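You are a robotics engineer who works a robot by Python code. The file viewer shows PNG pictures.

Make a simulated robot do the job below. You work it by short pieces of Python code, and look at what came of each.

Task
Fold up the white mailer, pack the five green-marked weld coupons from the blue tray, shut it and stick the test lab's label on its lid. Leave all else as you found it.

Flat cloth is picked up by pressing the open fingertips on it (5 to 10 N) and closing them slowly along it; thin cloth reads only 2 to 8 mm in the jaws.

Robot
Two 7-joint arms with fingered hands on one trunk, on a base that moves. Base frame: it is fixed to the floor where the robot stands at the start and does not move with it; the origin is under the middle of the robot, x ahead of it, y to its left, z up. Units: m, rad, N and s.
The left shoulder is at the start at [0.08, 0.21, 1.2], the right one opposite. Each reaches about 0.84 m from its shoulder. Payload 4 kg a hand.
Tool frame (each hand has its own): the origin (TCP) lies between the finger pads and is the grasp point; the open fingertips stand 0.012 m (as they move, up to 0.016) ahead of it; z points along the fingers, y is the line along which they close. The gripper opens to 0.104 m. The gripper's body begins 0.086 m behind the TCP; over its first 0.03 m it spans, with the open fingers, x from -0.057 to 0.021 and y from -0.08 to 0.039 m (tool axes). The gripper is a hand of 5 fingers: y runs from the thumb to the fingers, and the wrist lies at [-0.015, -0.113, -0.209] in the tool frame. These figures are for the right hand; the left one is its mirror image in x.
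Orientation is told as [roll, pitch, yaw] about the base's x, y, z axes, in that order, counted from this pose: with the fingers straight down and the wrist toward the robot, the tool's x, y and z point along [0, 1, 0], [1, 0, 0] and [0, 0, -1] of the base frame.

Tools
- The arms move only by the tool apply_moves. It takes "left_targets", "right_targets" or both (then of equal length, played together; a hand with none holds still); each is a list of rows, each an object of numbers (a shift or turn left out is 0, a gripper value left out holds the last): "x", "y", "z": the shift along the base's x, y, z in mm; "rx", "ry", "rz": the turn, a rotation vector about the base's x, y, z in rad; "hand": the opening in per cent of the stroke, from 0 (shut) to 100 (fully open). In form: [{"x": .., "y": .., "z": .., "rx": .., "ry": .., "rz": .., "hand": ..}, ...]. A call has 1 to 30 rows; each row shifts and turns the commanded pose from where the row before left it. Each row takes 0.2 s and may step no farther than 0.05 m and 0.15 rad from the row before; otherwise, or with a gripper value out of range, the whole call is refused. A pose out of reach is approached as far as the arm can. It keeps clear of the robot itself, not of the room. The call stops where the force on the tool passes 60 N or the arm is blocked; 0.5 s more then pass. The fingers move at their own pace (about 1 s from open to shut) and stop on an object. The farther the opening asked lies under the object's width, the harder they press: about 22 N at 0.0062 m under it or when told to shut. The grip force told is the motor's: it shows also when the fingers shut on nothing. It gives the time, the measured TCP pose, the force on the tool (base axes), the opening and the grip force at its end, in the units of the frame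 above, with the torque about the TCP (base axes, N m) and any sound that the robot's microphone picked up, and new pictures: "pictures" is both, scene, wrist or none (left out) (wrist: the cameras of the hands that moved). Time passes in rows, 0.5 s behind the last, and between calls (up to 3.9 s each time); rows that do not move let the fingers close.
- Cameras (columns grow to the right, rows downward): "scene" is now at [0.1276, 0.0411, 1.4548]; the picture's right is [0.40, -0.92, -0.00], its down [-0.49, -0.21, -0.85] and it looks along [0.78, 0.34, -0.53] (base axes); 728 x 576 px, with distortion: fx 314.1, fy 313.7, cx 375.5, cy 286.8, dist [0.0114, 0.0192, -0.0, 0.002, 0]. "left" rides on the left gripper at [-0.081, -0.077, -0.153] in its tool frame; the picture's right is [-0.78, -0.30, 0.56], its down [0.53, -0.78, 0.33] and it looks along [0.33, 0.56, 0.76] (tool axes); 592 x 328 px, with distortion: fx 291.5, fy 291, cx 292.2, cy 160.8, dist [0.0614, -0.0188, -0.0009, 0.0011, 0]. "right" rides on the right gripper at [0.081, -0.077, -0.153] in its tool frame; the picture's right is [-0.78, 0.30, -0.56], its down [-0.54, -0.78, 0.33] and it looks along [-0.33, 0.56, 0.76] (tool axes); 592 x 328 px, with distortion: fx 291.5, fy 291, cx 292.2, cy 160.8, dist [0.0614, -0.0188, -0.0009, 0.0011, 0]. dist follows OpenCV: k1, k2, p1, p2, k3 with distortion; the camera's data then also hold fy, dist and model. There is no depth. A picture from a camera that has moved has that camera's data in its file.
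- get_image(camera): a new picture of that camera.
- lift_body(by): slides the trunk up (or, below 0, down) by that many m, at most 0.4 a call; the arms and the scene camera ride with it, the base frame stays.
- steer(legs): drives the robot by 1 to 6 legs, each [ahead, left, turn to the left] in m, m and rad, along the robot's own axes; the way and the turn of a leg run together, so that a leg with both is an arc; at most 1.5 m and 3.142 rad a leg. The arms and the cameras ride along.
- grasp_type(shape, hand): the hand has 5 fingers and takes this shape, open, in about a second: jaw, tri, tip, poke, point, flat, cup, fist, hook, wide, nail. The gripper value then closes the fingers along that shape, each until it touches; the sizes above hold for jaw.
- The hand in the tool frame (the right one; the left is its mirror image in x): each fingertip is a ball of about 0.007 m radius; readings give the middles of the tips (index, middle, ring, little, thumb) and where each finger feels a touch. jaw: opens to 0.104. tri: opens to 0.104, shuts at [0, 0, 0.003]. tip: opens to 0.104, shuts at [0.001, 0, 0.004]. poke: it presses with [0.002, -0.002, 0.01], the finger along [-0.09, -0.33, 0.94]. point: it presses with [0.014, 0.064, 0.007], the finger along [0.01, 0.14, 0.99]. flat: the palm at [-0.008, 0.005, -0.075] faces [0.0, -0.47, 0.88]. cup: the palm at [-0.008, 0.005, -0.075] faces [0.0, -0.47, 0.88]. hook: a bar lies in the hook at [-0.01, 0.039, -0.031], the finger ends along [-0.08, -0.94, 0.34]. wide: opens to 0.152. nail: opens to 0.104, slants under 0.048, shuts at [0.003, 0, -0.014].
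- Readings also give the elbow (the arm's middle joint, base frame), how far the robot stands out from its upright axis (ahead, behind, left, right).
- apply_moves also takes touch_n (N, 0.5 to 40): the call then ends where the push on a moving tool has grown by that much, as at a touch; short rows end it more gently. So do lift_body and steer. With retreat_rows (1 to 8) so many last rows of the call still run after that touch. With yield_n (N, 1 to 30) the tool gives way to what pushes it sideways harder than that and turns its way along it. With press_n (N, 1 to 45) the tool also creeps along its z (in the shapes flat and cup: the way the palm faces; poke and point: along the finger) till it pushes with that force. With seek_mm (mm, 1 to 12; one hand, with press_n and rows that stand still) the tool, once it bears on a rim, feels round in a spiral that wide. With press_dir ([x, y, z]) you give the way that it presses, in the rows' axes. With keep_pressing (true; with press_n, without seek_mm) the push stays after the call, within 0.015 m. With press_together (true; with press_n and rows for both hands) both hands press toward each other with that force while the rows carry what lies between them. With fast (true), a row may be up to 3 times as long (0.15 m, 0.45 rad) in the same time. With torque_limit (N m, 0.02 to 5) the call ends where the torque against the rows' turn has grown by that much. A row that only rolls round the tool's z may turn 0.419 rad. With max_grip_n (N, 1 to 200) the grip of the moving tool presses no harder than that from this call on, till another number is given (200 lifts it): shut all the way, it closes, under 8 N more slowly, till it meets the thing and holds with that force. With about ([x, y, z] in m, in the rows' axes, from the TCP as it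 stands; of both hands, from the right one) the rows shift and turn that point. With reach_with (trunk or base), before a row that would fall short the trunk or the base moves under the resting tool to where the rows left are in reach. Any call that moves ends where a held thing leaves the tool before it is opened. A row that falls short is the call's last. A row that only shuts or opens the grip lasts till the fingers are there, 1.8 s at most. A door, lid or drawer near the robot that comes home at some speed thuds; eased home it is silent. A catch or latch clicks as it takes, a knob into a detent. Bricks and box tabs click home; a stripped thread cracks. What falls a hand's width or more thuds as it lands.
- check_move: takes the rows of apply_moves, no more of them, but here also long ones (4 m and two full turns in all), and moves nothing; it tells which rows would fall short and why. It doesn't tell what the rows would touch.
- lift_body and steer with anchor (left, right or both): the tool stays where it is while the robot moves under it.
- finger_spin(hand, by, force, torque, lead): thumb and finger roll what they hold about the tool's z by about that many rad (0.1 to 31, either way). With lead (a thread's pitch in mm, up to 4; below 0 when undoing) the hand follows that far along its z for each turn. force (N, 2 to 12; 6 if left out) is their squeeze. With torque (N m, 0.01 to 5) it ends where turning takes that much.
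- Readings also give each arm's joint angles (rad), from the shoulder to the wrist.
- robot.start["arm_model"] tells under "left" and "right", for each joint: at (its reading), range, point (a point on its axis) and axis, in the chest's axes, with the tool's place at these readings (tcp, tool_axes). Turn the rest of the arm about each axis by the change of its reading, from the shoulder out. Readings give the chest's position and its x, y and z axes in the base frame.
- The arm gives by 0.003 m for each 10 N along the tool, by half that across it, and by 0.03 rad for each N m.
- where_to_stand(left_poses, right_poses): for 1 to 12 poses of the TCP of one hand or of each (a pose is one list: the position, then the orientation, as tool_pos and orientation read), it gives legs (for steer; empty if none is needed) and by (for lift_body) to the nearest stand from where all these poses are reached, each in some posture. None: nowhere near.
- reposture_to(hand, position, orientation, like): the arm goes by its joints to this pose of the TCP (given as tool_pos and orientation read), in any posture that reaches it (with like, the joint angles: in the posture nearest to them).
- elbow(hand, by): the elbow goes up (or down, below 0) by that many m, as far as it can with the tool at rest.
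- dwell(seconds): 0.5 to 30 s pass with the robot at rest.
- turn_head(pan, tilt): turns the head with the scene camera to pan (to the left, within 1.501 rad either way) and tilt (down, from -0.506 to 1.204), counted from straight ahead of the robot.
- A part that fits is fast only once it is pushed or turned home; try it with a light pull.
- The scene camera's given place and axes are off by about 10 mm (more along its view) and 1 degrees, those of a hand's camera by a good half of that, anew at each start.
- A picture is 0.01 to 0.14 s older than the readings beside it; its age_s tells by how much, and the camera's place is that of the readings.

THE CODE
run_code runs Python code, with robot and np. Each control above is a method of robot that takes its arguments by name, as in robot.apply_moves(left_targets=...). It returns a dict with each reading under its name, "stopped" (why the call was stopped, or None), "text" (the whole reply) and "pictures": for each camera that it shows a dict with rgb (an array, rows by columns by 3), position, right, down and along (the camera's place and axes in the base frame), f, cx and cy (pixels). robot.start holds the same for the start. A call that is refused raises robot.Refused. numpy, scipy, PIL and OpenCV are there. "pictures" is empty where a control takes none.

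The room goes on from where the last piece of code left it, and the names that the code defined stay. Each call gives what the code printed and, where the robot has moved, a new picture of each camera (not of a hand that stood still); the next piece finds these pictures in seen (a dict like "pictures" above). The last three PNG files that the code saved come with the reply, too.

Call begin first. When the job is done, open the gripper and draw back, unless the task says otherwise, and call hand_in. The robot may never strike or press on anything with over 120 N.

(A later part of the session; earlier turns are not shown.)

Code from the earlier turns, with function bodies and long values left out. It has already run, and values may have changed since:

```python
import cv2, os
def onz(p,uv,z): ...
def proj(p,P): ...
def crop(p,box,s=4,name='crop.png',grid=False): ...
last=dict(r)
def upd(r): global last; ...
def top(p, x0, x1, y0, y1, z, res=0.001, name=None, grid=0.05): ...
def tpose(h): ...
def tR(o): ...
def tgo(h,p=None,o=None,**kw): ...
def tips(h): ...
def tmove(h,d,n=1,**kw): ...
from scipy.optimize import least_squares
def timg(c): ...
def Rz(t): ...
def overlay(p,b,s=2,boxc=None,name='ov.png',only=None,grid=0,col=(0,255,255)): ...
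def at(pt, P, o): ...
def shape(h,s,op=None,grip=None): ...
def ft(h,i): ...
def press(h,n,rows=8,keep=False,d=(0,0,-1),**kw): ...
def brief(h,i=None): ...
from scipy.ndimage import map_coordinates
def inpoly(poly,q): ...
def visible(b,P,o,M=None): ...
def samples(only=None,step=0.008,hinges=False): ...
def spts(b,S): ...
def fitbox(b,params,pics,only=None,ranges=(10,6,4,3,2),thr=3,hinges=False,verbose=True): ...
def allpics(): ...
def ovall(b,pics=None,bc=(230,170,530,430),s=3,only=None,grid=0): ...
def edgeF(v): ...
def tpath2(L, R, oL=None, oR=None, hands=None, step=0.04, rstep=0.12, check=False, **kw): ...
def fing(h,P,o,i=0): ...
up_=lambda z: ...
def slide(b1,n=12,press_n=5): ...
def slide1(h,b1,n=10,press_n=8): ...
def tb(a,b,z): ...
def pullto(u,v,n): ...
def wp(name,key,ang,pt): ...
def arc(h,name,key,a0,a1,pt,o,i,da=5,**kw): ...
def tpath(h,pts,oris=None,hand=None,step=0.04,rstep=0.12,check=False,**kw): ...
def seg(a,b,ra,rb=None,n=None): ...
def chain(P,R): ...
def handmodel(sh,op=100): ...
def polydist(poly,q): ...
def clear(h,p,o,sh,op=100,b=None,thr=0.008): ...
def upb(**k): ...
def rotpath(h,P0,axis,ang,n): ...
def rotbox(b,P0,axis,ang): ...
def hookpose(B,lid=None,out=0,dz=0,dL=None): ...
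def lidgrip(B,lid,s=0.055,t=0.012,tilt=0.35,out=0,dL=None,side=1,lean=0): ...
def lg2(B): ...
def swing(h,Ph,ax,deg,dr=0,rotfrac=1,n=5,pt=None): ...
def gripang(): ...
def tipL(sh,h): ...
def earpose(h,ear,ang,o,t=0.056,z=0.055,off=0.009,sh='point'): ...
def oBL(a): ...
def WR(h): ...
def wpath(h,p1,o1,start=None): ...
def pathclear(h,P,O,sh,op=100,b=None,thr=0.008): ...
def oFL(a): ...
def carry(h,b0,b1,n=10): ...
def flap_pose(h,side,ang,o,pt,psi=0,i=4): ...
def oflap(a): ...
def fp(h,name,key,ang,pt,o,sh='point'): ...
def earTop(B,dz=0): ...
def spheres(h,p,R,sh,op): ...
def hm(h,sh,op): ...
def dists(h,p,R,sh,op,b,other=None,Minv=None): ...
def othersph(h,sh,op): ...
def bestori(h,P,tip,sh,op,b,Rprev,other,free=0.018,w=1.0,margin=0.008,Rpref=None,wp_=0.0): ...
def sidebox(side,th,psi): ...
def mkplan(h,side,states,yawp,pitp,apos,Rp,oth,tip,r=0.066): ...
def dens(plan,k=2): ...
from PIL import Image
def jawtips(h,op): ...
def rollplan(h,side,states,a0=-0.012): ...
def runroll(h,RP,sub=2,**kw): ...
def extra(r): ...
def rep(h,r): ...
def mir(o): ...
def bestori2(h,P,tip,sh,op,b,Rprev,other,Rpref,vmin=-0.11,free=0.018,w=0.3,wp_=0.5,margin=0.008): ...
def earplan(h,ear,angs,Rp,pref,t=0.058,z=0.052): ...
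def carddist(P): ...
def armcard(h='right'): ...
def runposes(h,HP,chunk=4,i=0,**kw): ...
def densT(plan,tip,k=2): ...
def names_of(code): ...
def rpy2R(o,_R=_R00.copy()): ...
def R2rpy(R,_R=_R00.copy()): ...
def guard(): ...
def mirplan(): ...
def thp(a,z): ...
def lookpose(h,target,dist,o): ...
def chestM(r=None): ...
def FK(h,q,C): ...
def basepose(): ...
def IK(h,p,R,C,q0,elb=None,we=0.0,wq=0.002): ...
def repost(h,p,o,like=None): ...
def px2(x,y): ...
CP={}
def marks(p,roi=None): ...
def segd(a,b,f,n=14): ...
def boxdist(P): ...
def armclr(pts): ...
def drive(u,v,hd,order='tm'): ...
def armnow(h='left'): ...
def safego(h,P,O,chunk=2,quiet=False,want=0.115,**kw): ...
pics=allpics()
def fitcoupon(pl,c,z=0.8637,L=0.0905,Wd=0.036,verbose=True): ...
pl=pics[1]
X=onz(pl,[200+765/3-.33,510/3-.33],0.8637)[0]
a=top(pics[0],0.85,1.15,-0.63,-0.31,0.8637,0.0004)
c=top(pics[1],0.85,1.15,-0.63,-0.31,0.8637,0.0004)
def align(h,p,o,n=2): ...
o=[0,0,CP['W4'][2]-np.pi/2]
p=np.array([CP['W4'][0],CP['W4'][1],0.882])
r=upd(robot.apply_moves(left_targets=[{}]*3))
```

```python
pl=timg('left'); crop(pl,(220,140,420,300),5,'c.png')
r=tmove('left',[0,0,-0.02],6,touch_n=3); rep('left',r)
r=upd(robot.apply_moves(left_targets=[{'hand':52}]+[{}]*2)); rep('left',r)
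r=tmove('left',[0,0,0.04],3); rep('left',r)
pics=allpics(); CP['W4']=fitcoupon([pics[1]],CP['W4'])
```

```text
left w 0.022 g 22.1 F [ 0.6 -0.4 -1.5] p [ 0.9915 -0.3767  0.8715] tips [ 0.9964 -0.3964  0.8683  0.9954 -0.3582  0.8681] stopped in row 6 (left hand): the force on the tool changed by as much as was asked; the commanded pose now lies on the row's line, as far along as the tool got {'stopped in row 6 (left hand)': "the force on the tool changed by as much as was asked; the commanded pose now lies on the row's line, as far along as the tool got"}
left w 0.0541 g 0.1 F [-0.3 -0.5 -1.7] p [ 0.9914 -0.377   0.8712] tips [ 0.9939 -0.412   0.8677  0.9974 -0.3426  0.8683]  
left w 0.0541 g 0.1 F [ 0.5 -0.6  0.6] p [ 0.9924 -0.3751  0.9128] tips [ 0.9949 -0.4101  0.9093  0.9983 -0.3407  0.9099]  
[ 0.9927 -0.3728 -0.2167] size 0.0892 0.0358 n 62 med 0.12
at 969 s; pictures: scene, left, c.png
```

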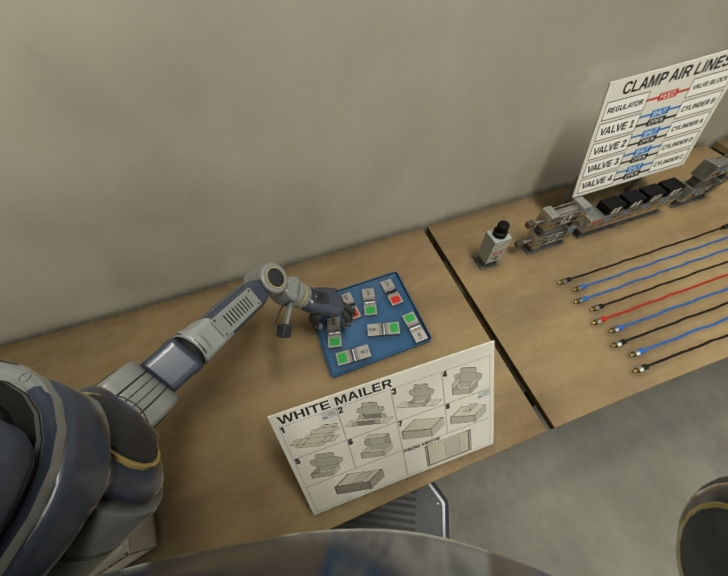

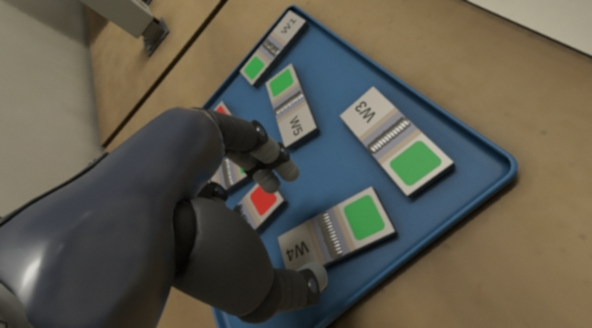

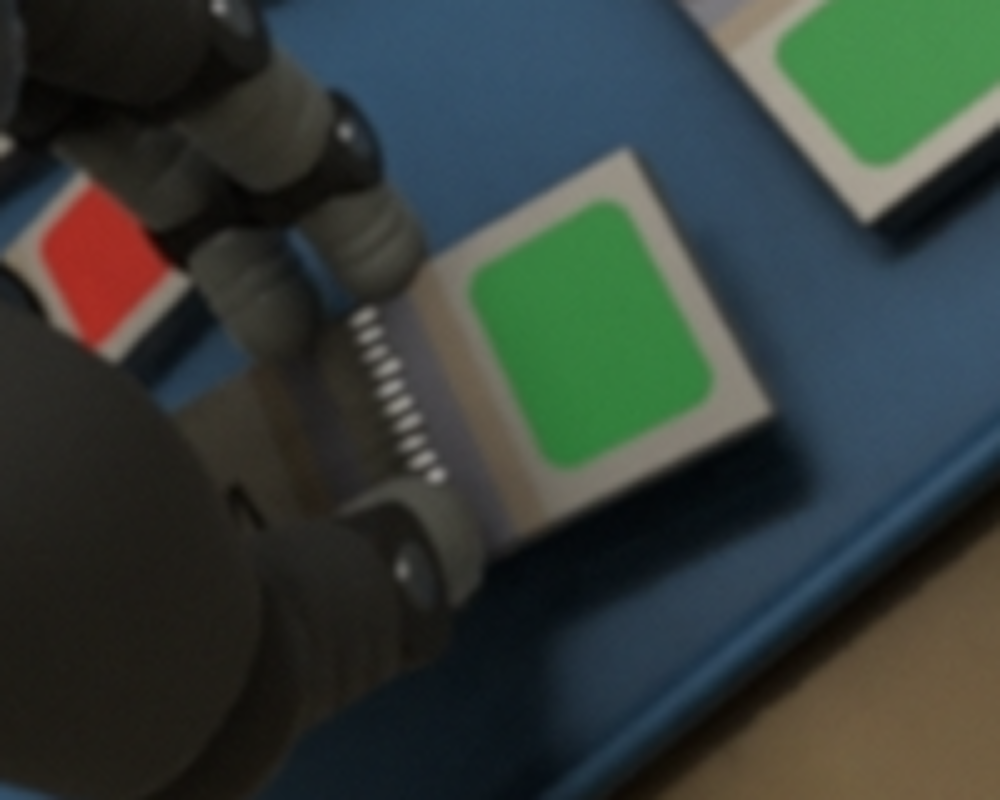

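```python
def closewait(h,g,n=6,**kw):
    r=upd(robot.apply_moves(**{h+'_targets':[{'hand':0}]+[{}]*2},max_grip_n=g,**kw))
    for i in range(n):
        if r[h+'_grasp_force']>0.8*min(g,22): break
        r=upd(robot.apply_moves(**{h+'_targets':[{}]*3},**kw))
    return r
shape('left','tri',46)
o=[0,0,CP['W4'][2]-np.pi/2]; p=np.array([CP['W4'][0],CP['W4'][1],0.874])
align('left',p,o); print(tpose('left')[0])
r=press('left',2.5,6); rep('left',r); print(tips('left')[[0,1,4]])
r=closewait('left',12); rep('left',r); print(tips('left')[[0,1,4]],r.get('left_touch'))
r=tmove('left',[0,0,0.02],4); r=upd(robot.apply_moves(left_targets=[{}]*3)); rep('left',r); print(r['left_mean force'],r['left_wrist_torque'],r.get('left_touch'))
```

```text
[ 0.9942 -0.3718  0.8732]
left w 0.0486 g 0.0 F [ 0.  -0.8  0.2] p [ 0.9932 -0.3714  0.8679] tips [ 0.9952 -0.4037  0.8645  1.0002 -0.3407  0.8642]  
[[ 0.9781 -0.3998  0.864 ]
 [ 0.9952 -0.4037  0.8645]
 [ 1.0002 -0.3407  0.8642]]
left w 0.0269 g 11.8 F [-0.6 -0.2  7.8] p [ 0.9935 -0.372   0.8709] tips [ 0.9982 -0.3936  0.8677  0.9972 -0.3549  0.8677]  
[[ 0.9827 -0.3875  0.8678]
 [ 0.9982 -0.3936  0.8677]
 [ 0.9972 -0.3549  0.8677]] [[-0.0102, 0.0168, 0.0093], [0.0067, 0.0159, 0.0094], None, None, [0.0043, -0.0182, 0.0102]]
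left w 0.026 g 12.2 F [ 0.3 -0.3 -2.5] p [ 0.9941 -0.3732  0.8867] tips [ 0.998  -0.3946  0.8842  0.9978 -0.3561  0.8836]  
[-0.18, 0.09, -2.07] [0.06, -0.02, 0.03] [[-0.0118, 0.0178, 0.01], [0.0065, 0.0183, 0.0115], None, None, [0.0051, -0.018, 0.0102]]
at 978 s; pictures: scene, left
```

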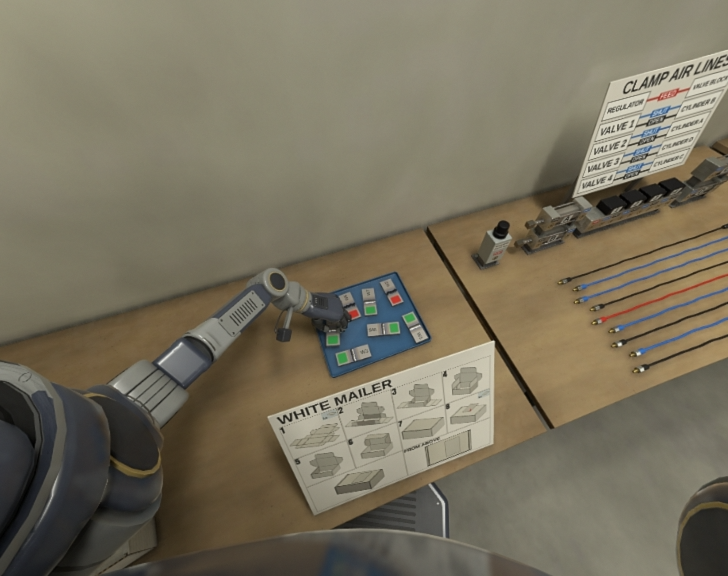

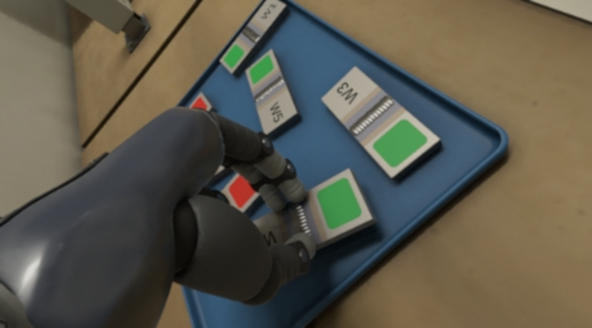

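```python
r=tmove('left',[0,0,-0.016],5); rep('left',r)
r=upd(robot.apply_moves(left_targets=[{'hand':48}]+[{}]*2)); rep('left',r)
r=tmove('left',[0,0,0.02],2)
pics=allpics(); CP['W4']=fitcoupon([pics[1]],CP['W4'])
o=[0,0,CP['W4'][2]-np.pi/2]; p=np.array([CP['W4'][0],CP['W4'][1],0.874])
align('left',p,o); print(tpose('left')[0])
def downto(h,z0,F=4,step=0.0015,n=8):
    r=tmove(h,[0,0,z0-tpose(h)[0][2]],3)
    for i in range(n):
        r=upd(robot.apply_moves(**{h+'_targets':[{}]*3})); fz=r[h+'_mean force'][2]
        if fz>F: break
        r=tmove(h,[0,0,-step],1)
    print('down',tpose(h)[0],fz,r.get(h+'_touch')); return r
r=downto('left',0.866,4)
r=closewait('left',12); rep('left',r); print(tips('left')[[0,1,4]],r.get('left_touch'))
```

```text
left w 0.0256 g 11.9 F [-0.  -0.4  0.8] p [ 0.9927 -0.3722  0.8731] tips [ 0.9966 -0.3936  0.8707  0.9964 -0.3551  0.8699]  
left w 0.0502 g 0.1 F [-1.  -0.9 -0.3] p [ 0.9935 -0.3715  0.8705] tips [ 0.9954 -0.4042  0.8669  1.0001 -0.3393  0.868 ]  
[ 0.9926 -0.3701 -0.2626] size 0.0895 0.0357 n 59 med 0.1
[ 0.9937 -0.3706  0.8745]
down [ 0.9927 -0.3719  0.8647] 6.34 [[-0.0135, 0.0331, 0.0118], None, None, None, [-0.0034, -0.0398, 0.0061]]
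left w 0.0317 g 11.7 F [-0.4 -1.6  5.3] p [ 0.9923 -0.3712  0.8658] tips [ 0.9942 -0.3944  0.8623  0.9993 -0.3478  0.8626]  
[[ 0.9778 -0.389   0.8614]
 [ 0.9942 -0.3944  0.8623]
 [ 0.9993 -0.3478  0.8626]] [[-0.01, 0.0193, 0.0079], [0.0081, 0.0171, 0.0037], None, None, [0.0003, -0.0195, 0.0022]]
at 990 s; pictures: scene, left
```

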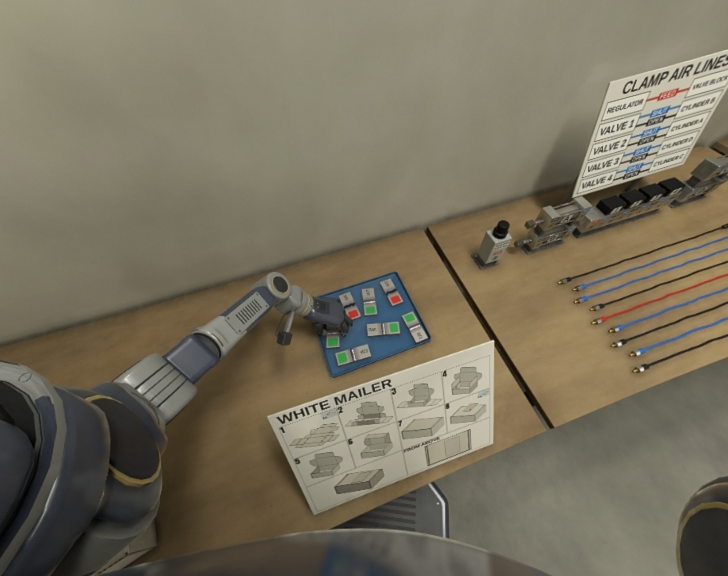

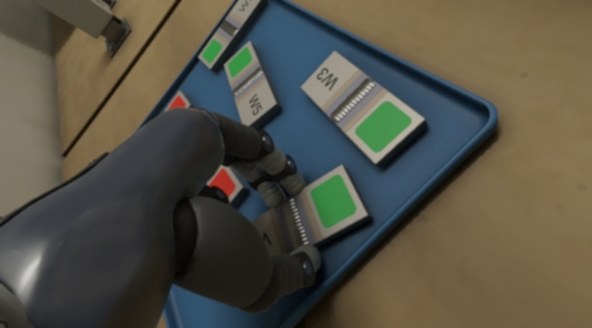

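```python
r=tmove('left',[0,0,0.02],4); r=upd(robot.apply_moves(left_targets=[{}]*3)); rep('left',r); print(r['left_mean force'],r.get('left_touch'))
w0=r['left_width']
r=upd(robot.dwell(seconds=6)); rep('left',r); print(r.get('left_touch'))
C=chestM()
if r['left_width']>0.030:
    p,R=tpose('left'); P,O=wpath('left',[0.97,-0.30,1.05],[0,0,-1.6]); safego('left',P,O,quiet=True); rep('left',last); print(last.get('left_touch'))
```

```text
left w 0.031 g 12.0 F [ 0.3  0.3 -1.8] p [ 0.9939 -0.3709  0.883 ] tips [ 0.9965 -0.3942  0.8802  1.001  -0.3475  0.8799]  
[-0.09, 0.26, -2.14] [[-0.0089, 0.0162, 0.0033], [0.0092, 0.0173, 0.0027], None, None, [-0.0002, -0.0197, 0.0035]]
left w 0.0304 g 11.8 F [ 0.8  0.1 -2.5] p [ 0.9939 -0.3709  0.883 ] tips [ 0.9968 -0.3929  0.8804  1.0012 -0.347   0.8806]  
[[-0.0084, 0.016, 0.0056], [0.0086, 0.0166, 0.0025], None, None, [0.0008, -0.0194, 0.0038]]
STOPPED stopped in row 2 (left hand): the held thing left the tool; the commanded pose is now the measured one
p [ 0.9829 -0.3405  0.9566] F [0.3 0.4 0.3] elb [ 0.79 -0.04  1.21] clr 0.176 0.177 {'stopped in row 2 (left hand)': 'the held thing left the tool; the commanded pose is now the measured one'}
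HALT
left w 0.0088 g 0.0 F [0.3 0.4 0.3] p [ 0.9829 -0.3405  0.9566] tips [ 0.9899 -0.3555  0.953   0.985  -0.3275  0.9539] stopped in row 2 (left hand): the held thing left the tool; the commanded pose is now the measured one {'stopped in row 2 (left hand)': 'the held thing left the tool; the commanded pose is now the measured one'}
None
at 1000 s; pictures: scene, left
```

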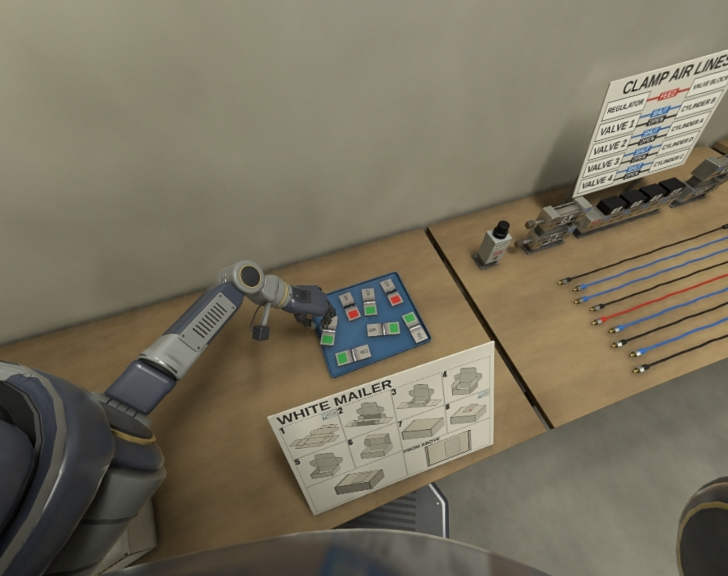

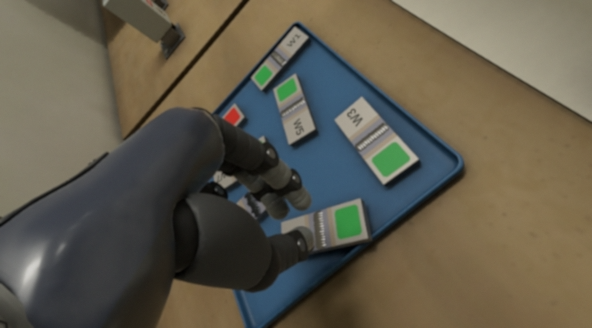

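```python
shape('left','nail',46,200); print(np.array(last['left_fingertips']),last['left_width'])
P,O=wpath('left',[1.03,-0.33,0.94],[0,0,-1.75]); safego('left',P,O,quiet=True)
pics=allpics()
a=top(pics[0],0.85,1.15,-0.63,-0.29,0.8637,0.0004); c=top(pics[1],0.85,1.15,-0.63,-0.29,0.8637,0.0004)
Image.fromarray(np.hstack([a,c])).save('tr.png'); crop(pics[1],(280,100,520,300),5,'c.png',20)
for k in ('W3','W5','W1'): fitcoupon([pics[1]],CP[k])
```

```text
[[-0.0009  0.0312 -0.0138]
 [ 0.0089 -0.0039 -0.047 ]
 [ 0.0253 -0.0069 -0.0555]
 [ 0.0365 -0.0074 -0.0622]
 [-0.0001 -0.0307 -0.0147]] 0.0454
p [ 1.028  -0.3289  0.9366] F [-0.9 -0.4  0.6] elb [ 0.82 -0.05  1.22] clr 0.194 0.194 
[ 0.9127 -0.4025 -1.6143] size 0.0897 0.0358 n 74 med 0.12
[ 0.9563 -0.5041 -1.8194] size 0.0907 0.036 n 73 med 0.17
[ 0.9329 -0.5879  0.0744] size 0.0906 0.0377 n 56 med 0.18
at 1004 s; pictures: scene, left, tr.png, c.png
```

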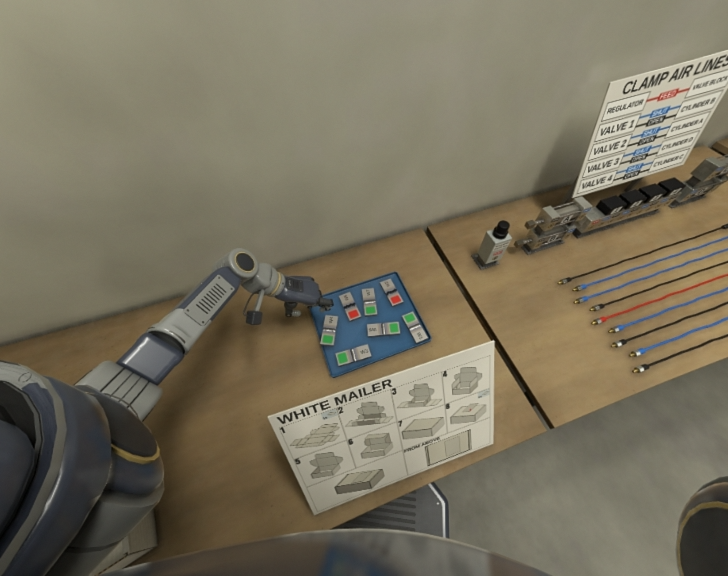

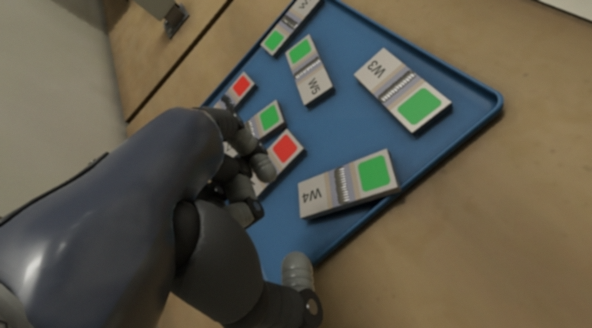

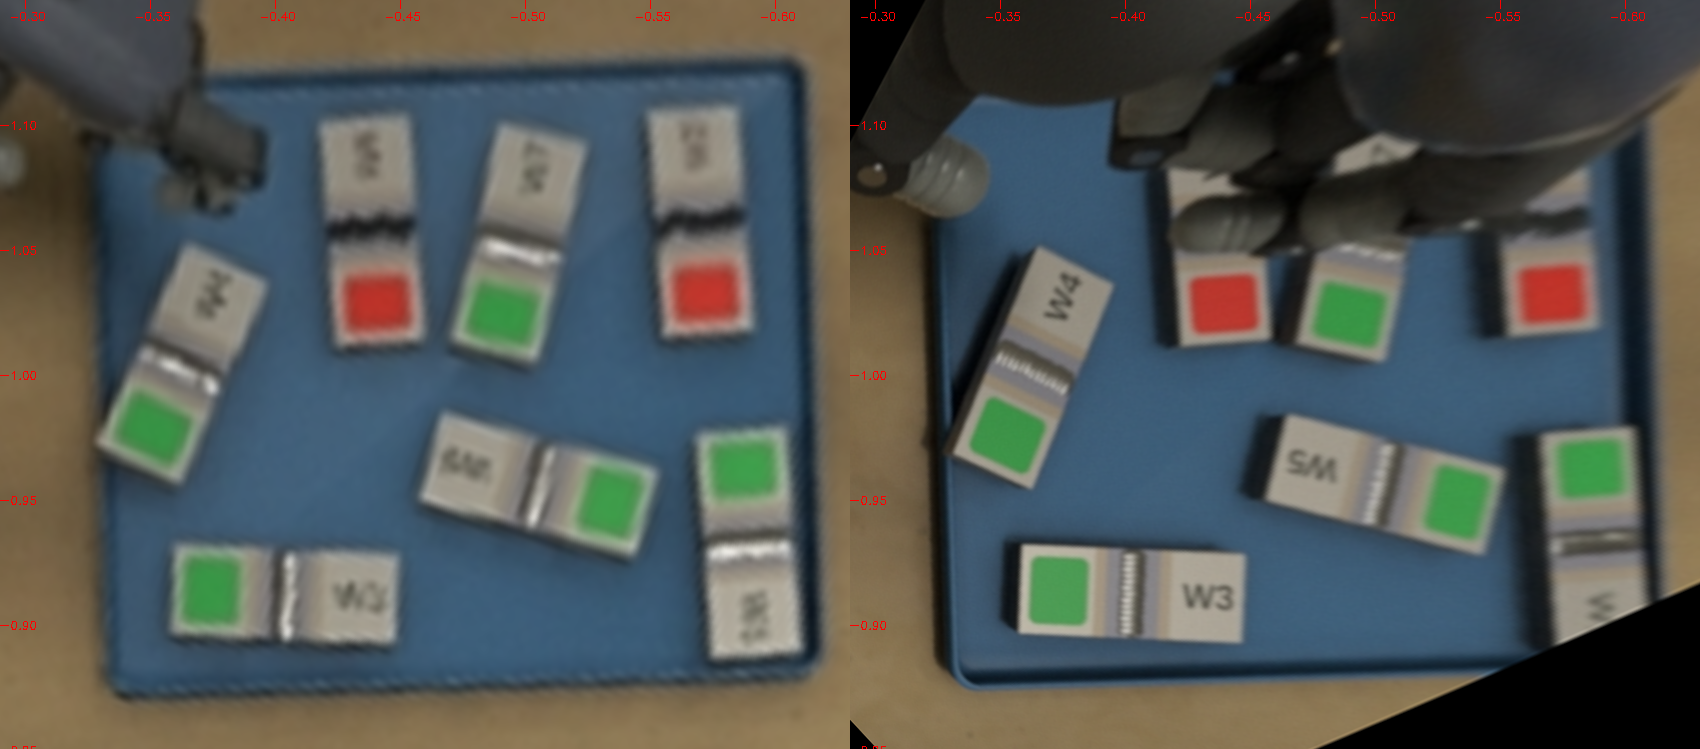

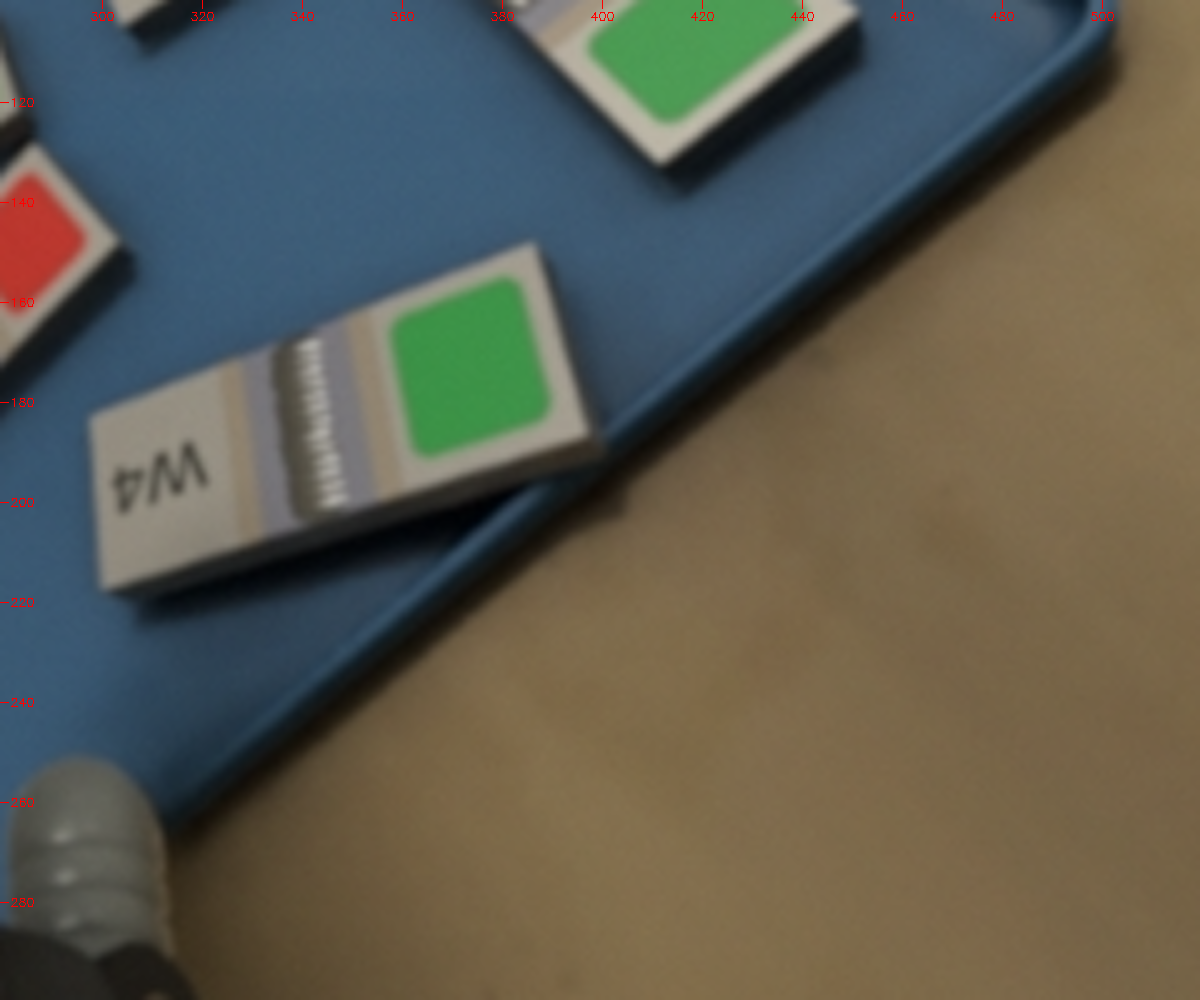

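```python
c4=fitcoupon([pics[0]],[1.003,-0.362,-0.42],z=0.866); c4=fitcoupon([pics[1]],c4,z=0.866)
o=[0,0,c4[2]-np.pi/2]; yv=tR(o)[:,1]; av=np.array([np.cos(c4[2]),np.sin(c4[2]),0])
p=np.array([c4[0],c4[1],0.875])-av*0.005
align('left',p,o); r=tmove('left',[0,0,0.8565-tpose('left')[0][2]],4); rep('left',r); print(tips('left')[[0,4]])
r=tmove('left',yv*0.013,3); rep('left',r)
r=tmove('left',yv*0.004+[0,0,-0.004],2); rep('left',r)
r=tmove('left',yv*0.012,3); rep('left',r)
r=tmove('left',-yv*0.004+[0,0,0.004],1); r=tmove('left',[0,0,0.035],2); rep('left',r)
pics=allpics(); c4=fitcoupon([pics[1]],[c4[0]+yv[0]*0.021,c4[1]+yv[1]*0.021,c4[2]+0.05]);c4=fitcoupon([pics[1]],c4)
a=top(pics[0],0.85,1.15,-0.63,-0.29,0.8637,0.0004); c=top(pics[1],0.85,1.15,-0.63,-0.29,0.8637,0.0004)
Image.fromarray(np.hstack([a,c])).save('tr.png')
```

```text
[ 1.0027 -0.3625 -0.426 ] size 0.0883 0.0366 n 50 med 0.53
[ 1.0025 -0.3622 -0.3848] size 0.0885 0.0342 n 70 med 0.14
err left [ 0.0002 -0.0035  0.0028]
left w 0.0486 g 0.1 F [-0.  -0.4  0.1] p [ 0.9975 -0.3598  0.8573] tips [ 1.0072 -0.3599  0.9043  1.0079 -0.3301  0.8716]  
[[ 0.9849 -0.3884  0.8709]
 [ 1.0079 -0.3301  0.8716]]
left w 0.0487 g 0.0 F [ 0.   0.  -0.3] p [ 0.995  -0.3719  0.8585] tips [ 1.0045 -0.3721  0.9055  1.0054 -0.3423  0.8729]  
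left w 0.0472 g 0.1 F [1.2 0.8 7.6] p [ 0.9929 -0.3738  0.856 ] tips [ 1.0022 -0.374   0.9031  1.0032 -0.3441  0.8705]  
left w 0.0478 g 0.1 F [1.9 0.9 7. ] p [ 0.9897 -0.3857  0.8562] tips [ 0.9991 -0.3858  0.9033  1.0022 -0.3564  0.87  ]  
left w 0.0478 g 0.1 F [ 1.1 -0.6 -0.4] p [ 0.9891 -0.3838  0.8919] tips [ 0.9986 -0.3837  0.9389  1.0009 -0.3539  0.9052]  
[ 0.9928 -0.3843 -0.38  ] size 0.0891 0.036 n 11 med 0.15
[ 0.9927 -0.3844 -0.3809] size 0.0892 0.036 n 11 med 0.12
at 1012 s; pictures: scene, left, tr.png
```

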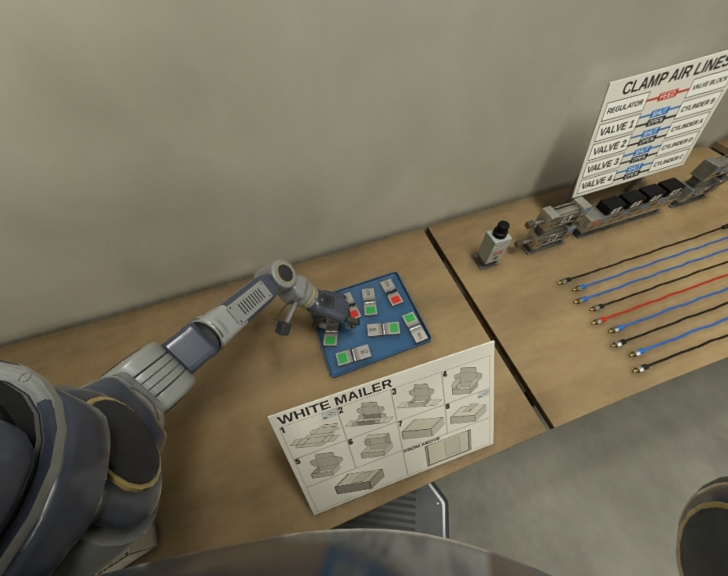

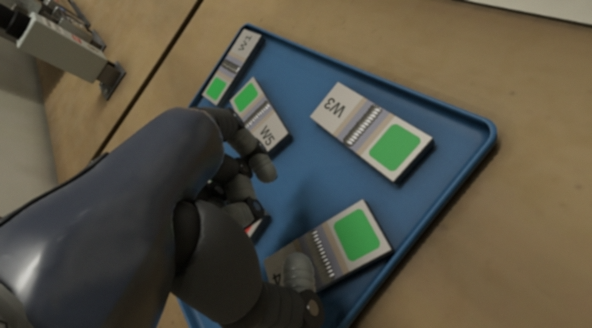

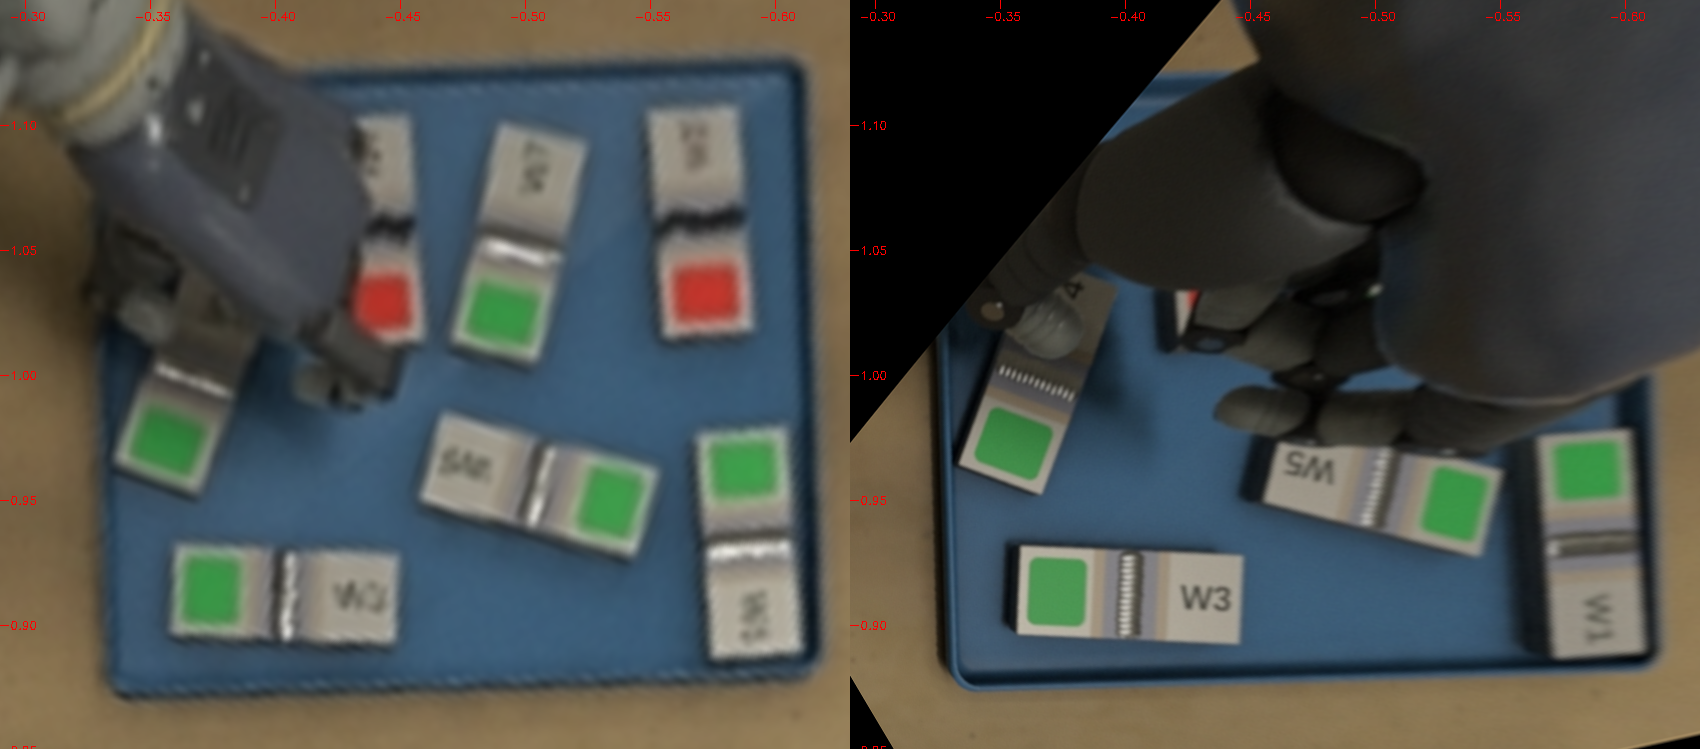

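```python
c4=fitcoupon([pics[1]],[0.9975,-0.366,-0.40])
o=[0,0,c4[2]-np.pi/2]; yv=tR(o)[:,1]; av=np.array([np.cos(c4[2]),np.sin(c4[2]),0])
def nailmid(h): T=tips(h); return (T[0]+T[4])/2
p=np.array([c4[0],c4[1],0.866])+yv*0.002
align('left',p,o); print(tips('left')[[0,4]],c4)
r=downto('left',0.853,2.0,0.0015); print(tips('left')[[0,4]])
r=tmove('left',[0,0,0.001],1)
r=tmove('left',yv*0.022,5); rep('left',r); print(tips('left')[[0,4]],r.get('left_touch'))
r=tmove('left',-yv*0.004,1); r=tmove('left',[0,0,0.035],2); rep('left',r)
pics=allpics(); c4=fitcoupon([pics[1]],[c4[0]+yv[0]*0.02,c4[1]+yv[1]*0.02,c4[2]]);c4=fitcoupon([pics[1]],c4)
a=top(pics[0],0.85,1.15,-0.63,-0.29,0.8637,0.0004); c=top(pics[1],0.85,1.15,-0.63,-0.29,0.8637,0.0004)
Image.fromarray(np.hstack([a,c])).save('tr.png')
```

```text
[ 1.0001 -0.3654 -0.3586] size 0.0891 0.0357 n 53 med 0.11
[[ 0.988  -0.3959  0.8797]
 [ 1.011  -0.3368  0.8795]] [ 1.0001 -0.3654 -0.3586]
down [ 1.0005 -0.3677  0.8533] 4.55 [None, None, None, None, [-0.0004, -0.039, -0.0088]]
[[ 0.9885 -0.3967  0.8669]
 [ 1.0111 -0.339   0.8687]]
left w 0.0482 g 0.0 F [1.6 2.  0.6] p [ 0.9921 -0.3883  0.8516] tips [ 1.0018 -0.388   0.8986  1.0024 -0.3582  0.8653]  
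[[ 0.9802 -0.4173  0.8653]
 [ 1.0024 -0.3582  0.8653]] [None, None, None, None, [-0.0005, -0.0264, -0.0114]]
left w 0.0485 g 0.1 F [-0.1 -0.3  0.1] p [ 0.9909 -0.383   0.8894] tips [ 1.0006 -0.3826  0.9364  1.0016 -0.3535  0.9036]  
[ 0.9958 -0.3809 -0.3288] size 0.0885 0.0353 n 56 med 0.11
[ 0.9958 -0.3809 -0.3302] size 0.0885 0.0353 n 56 med 0.09
at 1019 s; pictures: scene, tr.png
```

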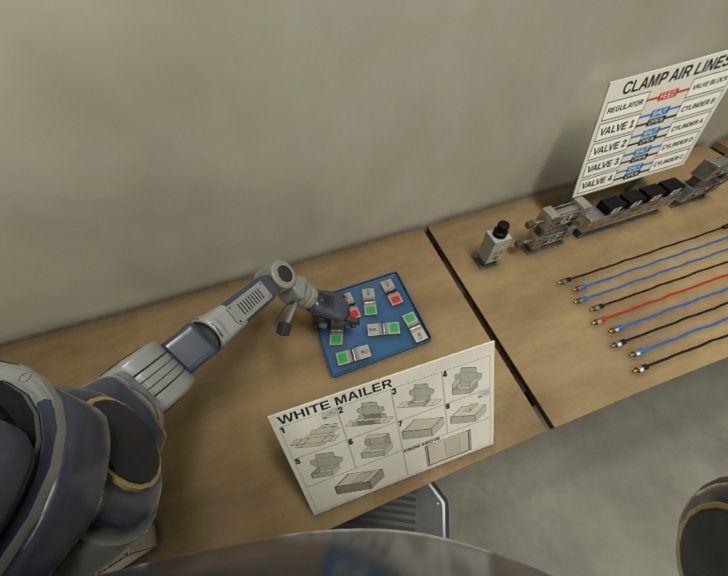

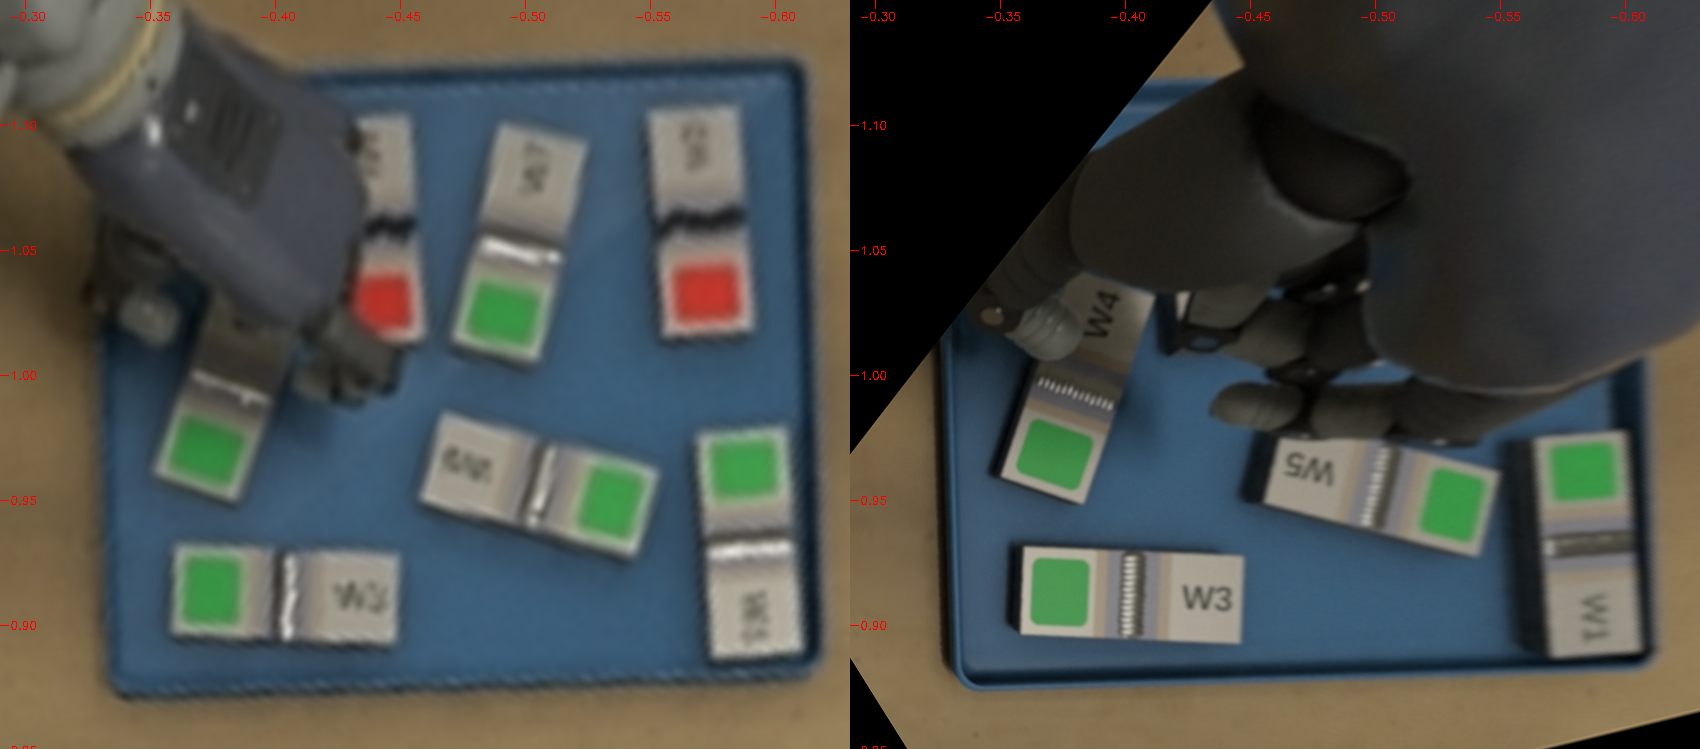

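```python
CP['W4']=c4
o=[0,0,c4[2]-np.pi/2]; p=np.array([c4[0],c4[1],0.866])
align('left',p,o); print(tips('left')[[0,4]],c4)
r=downto('left',0.849,3.0,0.0012); print(tips('left')[[0,4]])
r=upd(robot.apply_moves(left_targets=[{'hand':0}]+[{}]*5,max_grip_n=8,press_n=3)); rep('left',r); print(np.array(r['left_fingertips'])[[0,4]],r.get('left_touch'))
r=upd(robot.apply_moves(left_targets=[{}]*5)); rep('left',r); print(np.array(r['left_fingertips'])[[0,4]],r.get('left_touch'))
```

```text
[[ 0.9845 -0.4115  0.8778]
 [ 1.0052 -0.3524  0.8781]] [ 0.9958 -0.3809 -0.3302]
down [ 0.9965 -0.3829  0.8478] 4.16 [None, None, None, None, [0.0023, -0.027, -0.006]]
[[ 0.9855 -0.4122  0.8615]
 [ 1.0057 -0.3529  0.8624]]
left w 0.0311 g 7.7 F [-0.4  0.5  5.1] p [ 0.9967 -0.3824  0.8481] tips [ 1.0055 -0.3829  0.9075  1.0025 -0.3594  0.8637]  
[[-0.0033  0.0217 -0.0143]
 [-0.0019 -0.0236 -0.0156]] [[-0.0018, 0.0167, -0.0118], None, None, None, [-0.0003, -0.0189, -0.0118]]
left w 0.0311 g 7.6 F [0.1 0.9 3.3] p [ 0.9966 -0.3824  0.8482] tips [ 1.0054 -0.3829  0.9076  1.0024 -0.3594  0.8638]  
[[-0.0033  0.0217 -0.0143]
 [-0.0019 -0.0236 -0.0156]] [[-0.0011, 0.0176, -0.0125], None, None, None, [0.0004, -0.0191, -0.0121]]
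at 1029 s; pictures: scene, left
```

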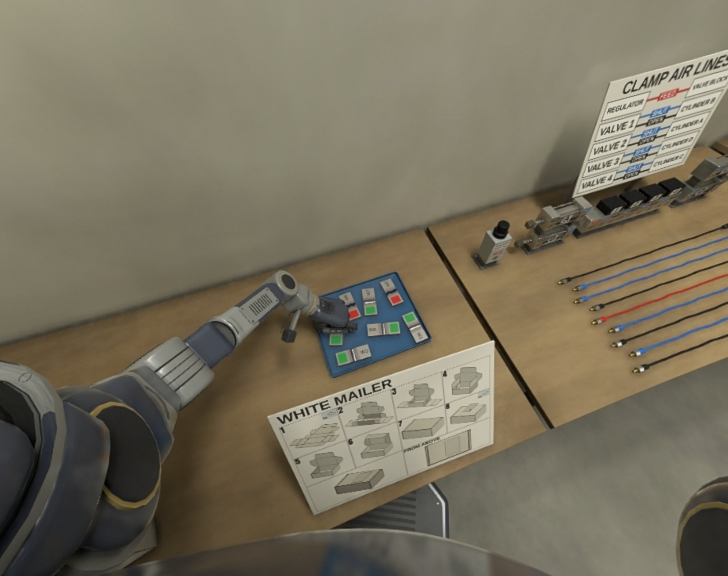

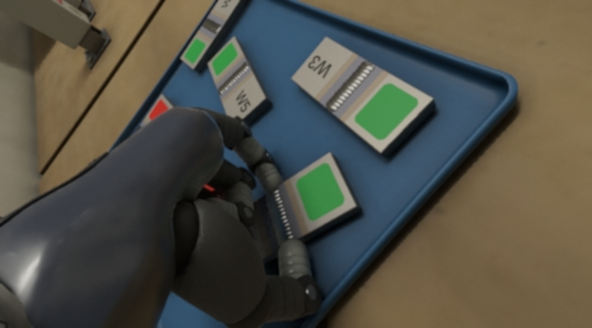

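```python
r=tmove('left',[0,0,0.016],2); r=upd(robot.apply_moves(left_targets=[{}]*3)); rep('left',r); print(r['left_mean force'],r.get('left_touch'))
p1=timg('left')
for i in range(2):
    r=upd(robot.dwell(seconds=10)); rep('left',r); print(r['left_mean force'],r.get('left_touch'))
p2=timg('left')
Image.fromarray(np.hstack([overlay(p,None,4,(220,120,420,320),None) for p in (p1,p2)])).save('c.png')
```

```text
left w 0.0302 g 7.6 F [ 0.9  0.1 -2.4] p [ 0.9963 -0.3827  0.863 ] tips [ 1.005  -0.3833  0.9224  1.0021 -0.3582  0.8773]  
[-0.35, -0.02, -2.14] [[-0.0025, 0.0171, -0.0128], None, None, None, [-0.0017, -0.0189, -0.0123]]
left w 0.0302 g 8.1 F [-0.8  0.2 -1.9] p [ 0.9963 -0.3827  0.8629] tips [ 1.005  -0.3833  0.9223  1.0021 -0.3582  0.8772]  
[0.09, -0.04, -2.23] [[-0.0016, 0.0173, -0.0121], None, None, None, [-0.001, -0.0193, -0.0124]]
left w 0.0302 g 8.1 F [-0.9  0.7 -2.6] p [ 0.9963 -0.3827  0.8629] tips [ 1.005  -0.3833  0.9223  1.0021 -0.3582  0.8772]  
[0.0, -0.03, -2.3] [[-0.0022, 0.017, -0.0121], None, None, None, [-0.0004, -0.0192, -0.0136]]
at 1051 s; pictures: scene, left, c.png
```

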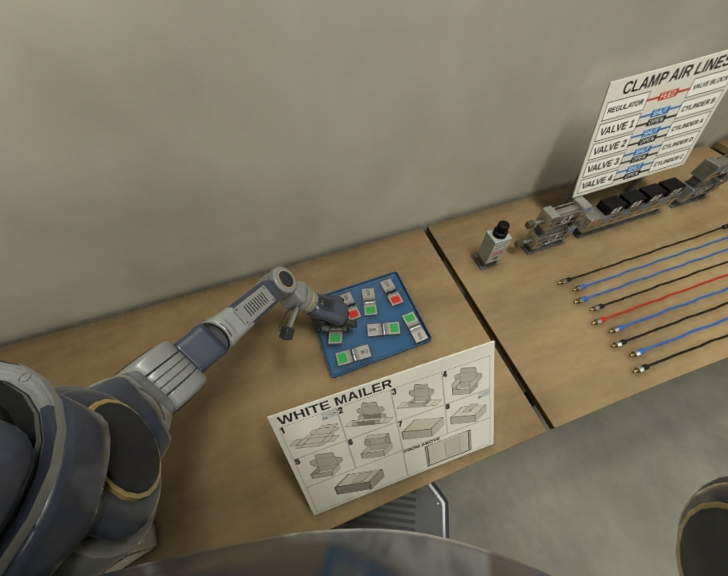

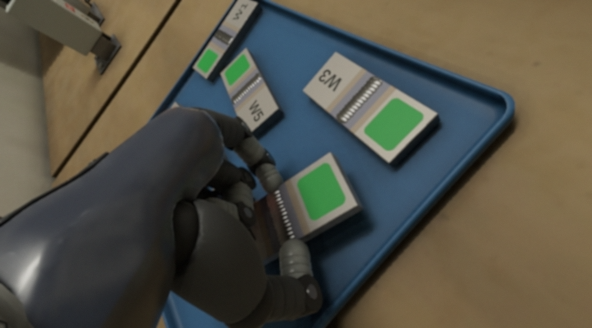

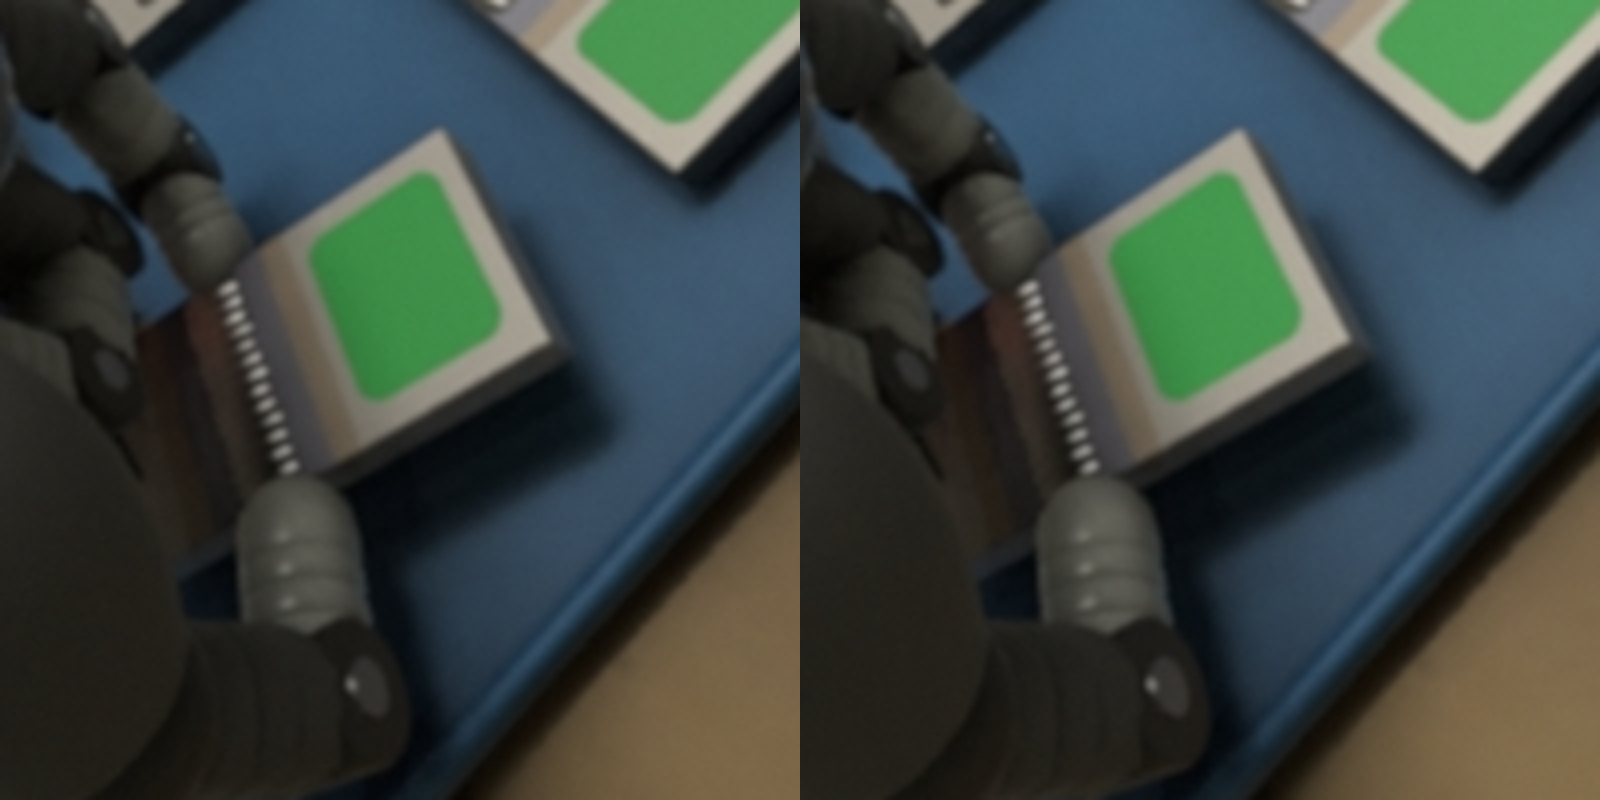

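```python
def gcen(p):
    m=[x for x in marks(p) if x[0]=='g']; m.sort(key=lambda x:-x[2]); return np.round(m[0][1],1),m[0][2]
print(gcen(p2))
r=upd(robot.apply_moves(left_targets=[{'hand':0}]+[{}]*4,max_grip_n=12)); rep('left',r); print(r.get('left_touch'),gcen(timg('left')))
r=upd(robot.apply_moves(left_targets=[{'z':20},{'z':-20},{'z':20},{'z':-20},{},{'y':15},{'y':-15},{'x':15},{'x':-15},{},{}])); rep('left',r); print(r.get('left_touch'),gcen(timg('left')))
```

```text
(array([393. , 123.6]), np.int32(1744))
left w 0.0295 g 11.5 F [ 0.  -0.2 -2.4] p [ 0.9963 -0.3827  0.8629] tips [ 1.005  -0.3833  0.9223  1.0027 -0.3603  0.8768]  
[[-0.0004, 0.0167, -0.0107], None, None, None, [-0.001, -0.0194, -0.0117]] (array([393.1, 123.6]), np.int32(1734))
left w 0.0293 g 12.0 F [ 0.6 -0.4 -1.6] p [ 0.9972 -0.3817  0.8628] tips [ 1.006  -0.3822  0.9222  1.0037 -0.3593  0.8767]  
[[0.0001, 0.0169, -0.0106], None, None, None, [-0.0014, -0.02, -0.0113]] (array([390.6, 122.2]), np.int32(1726))
at 1054 s; pictures: scene
```

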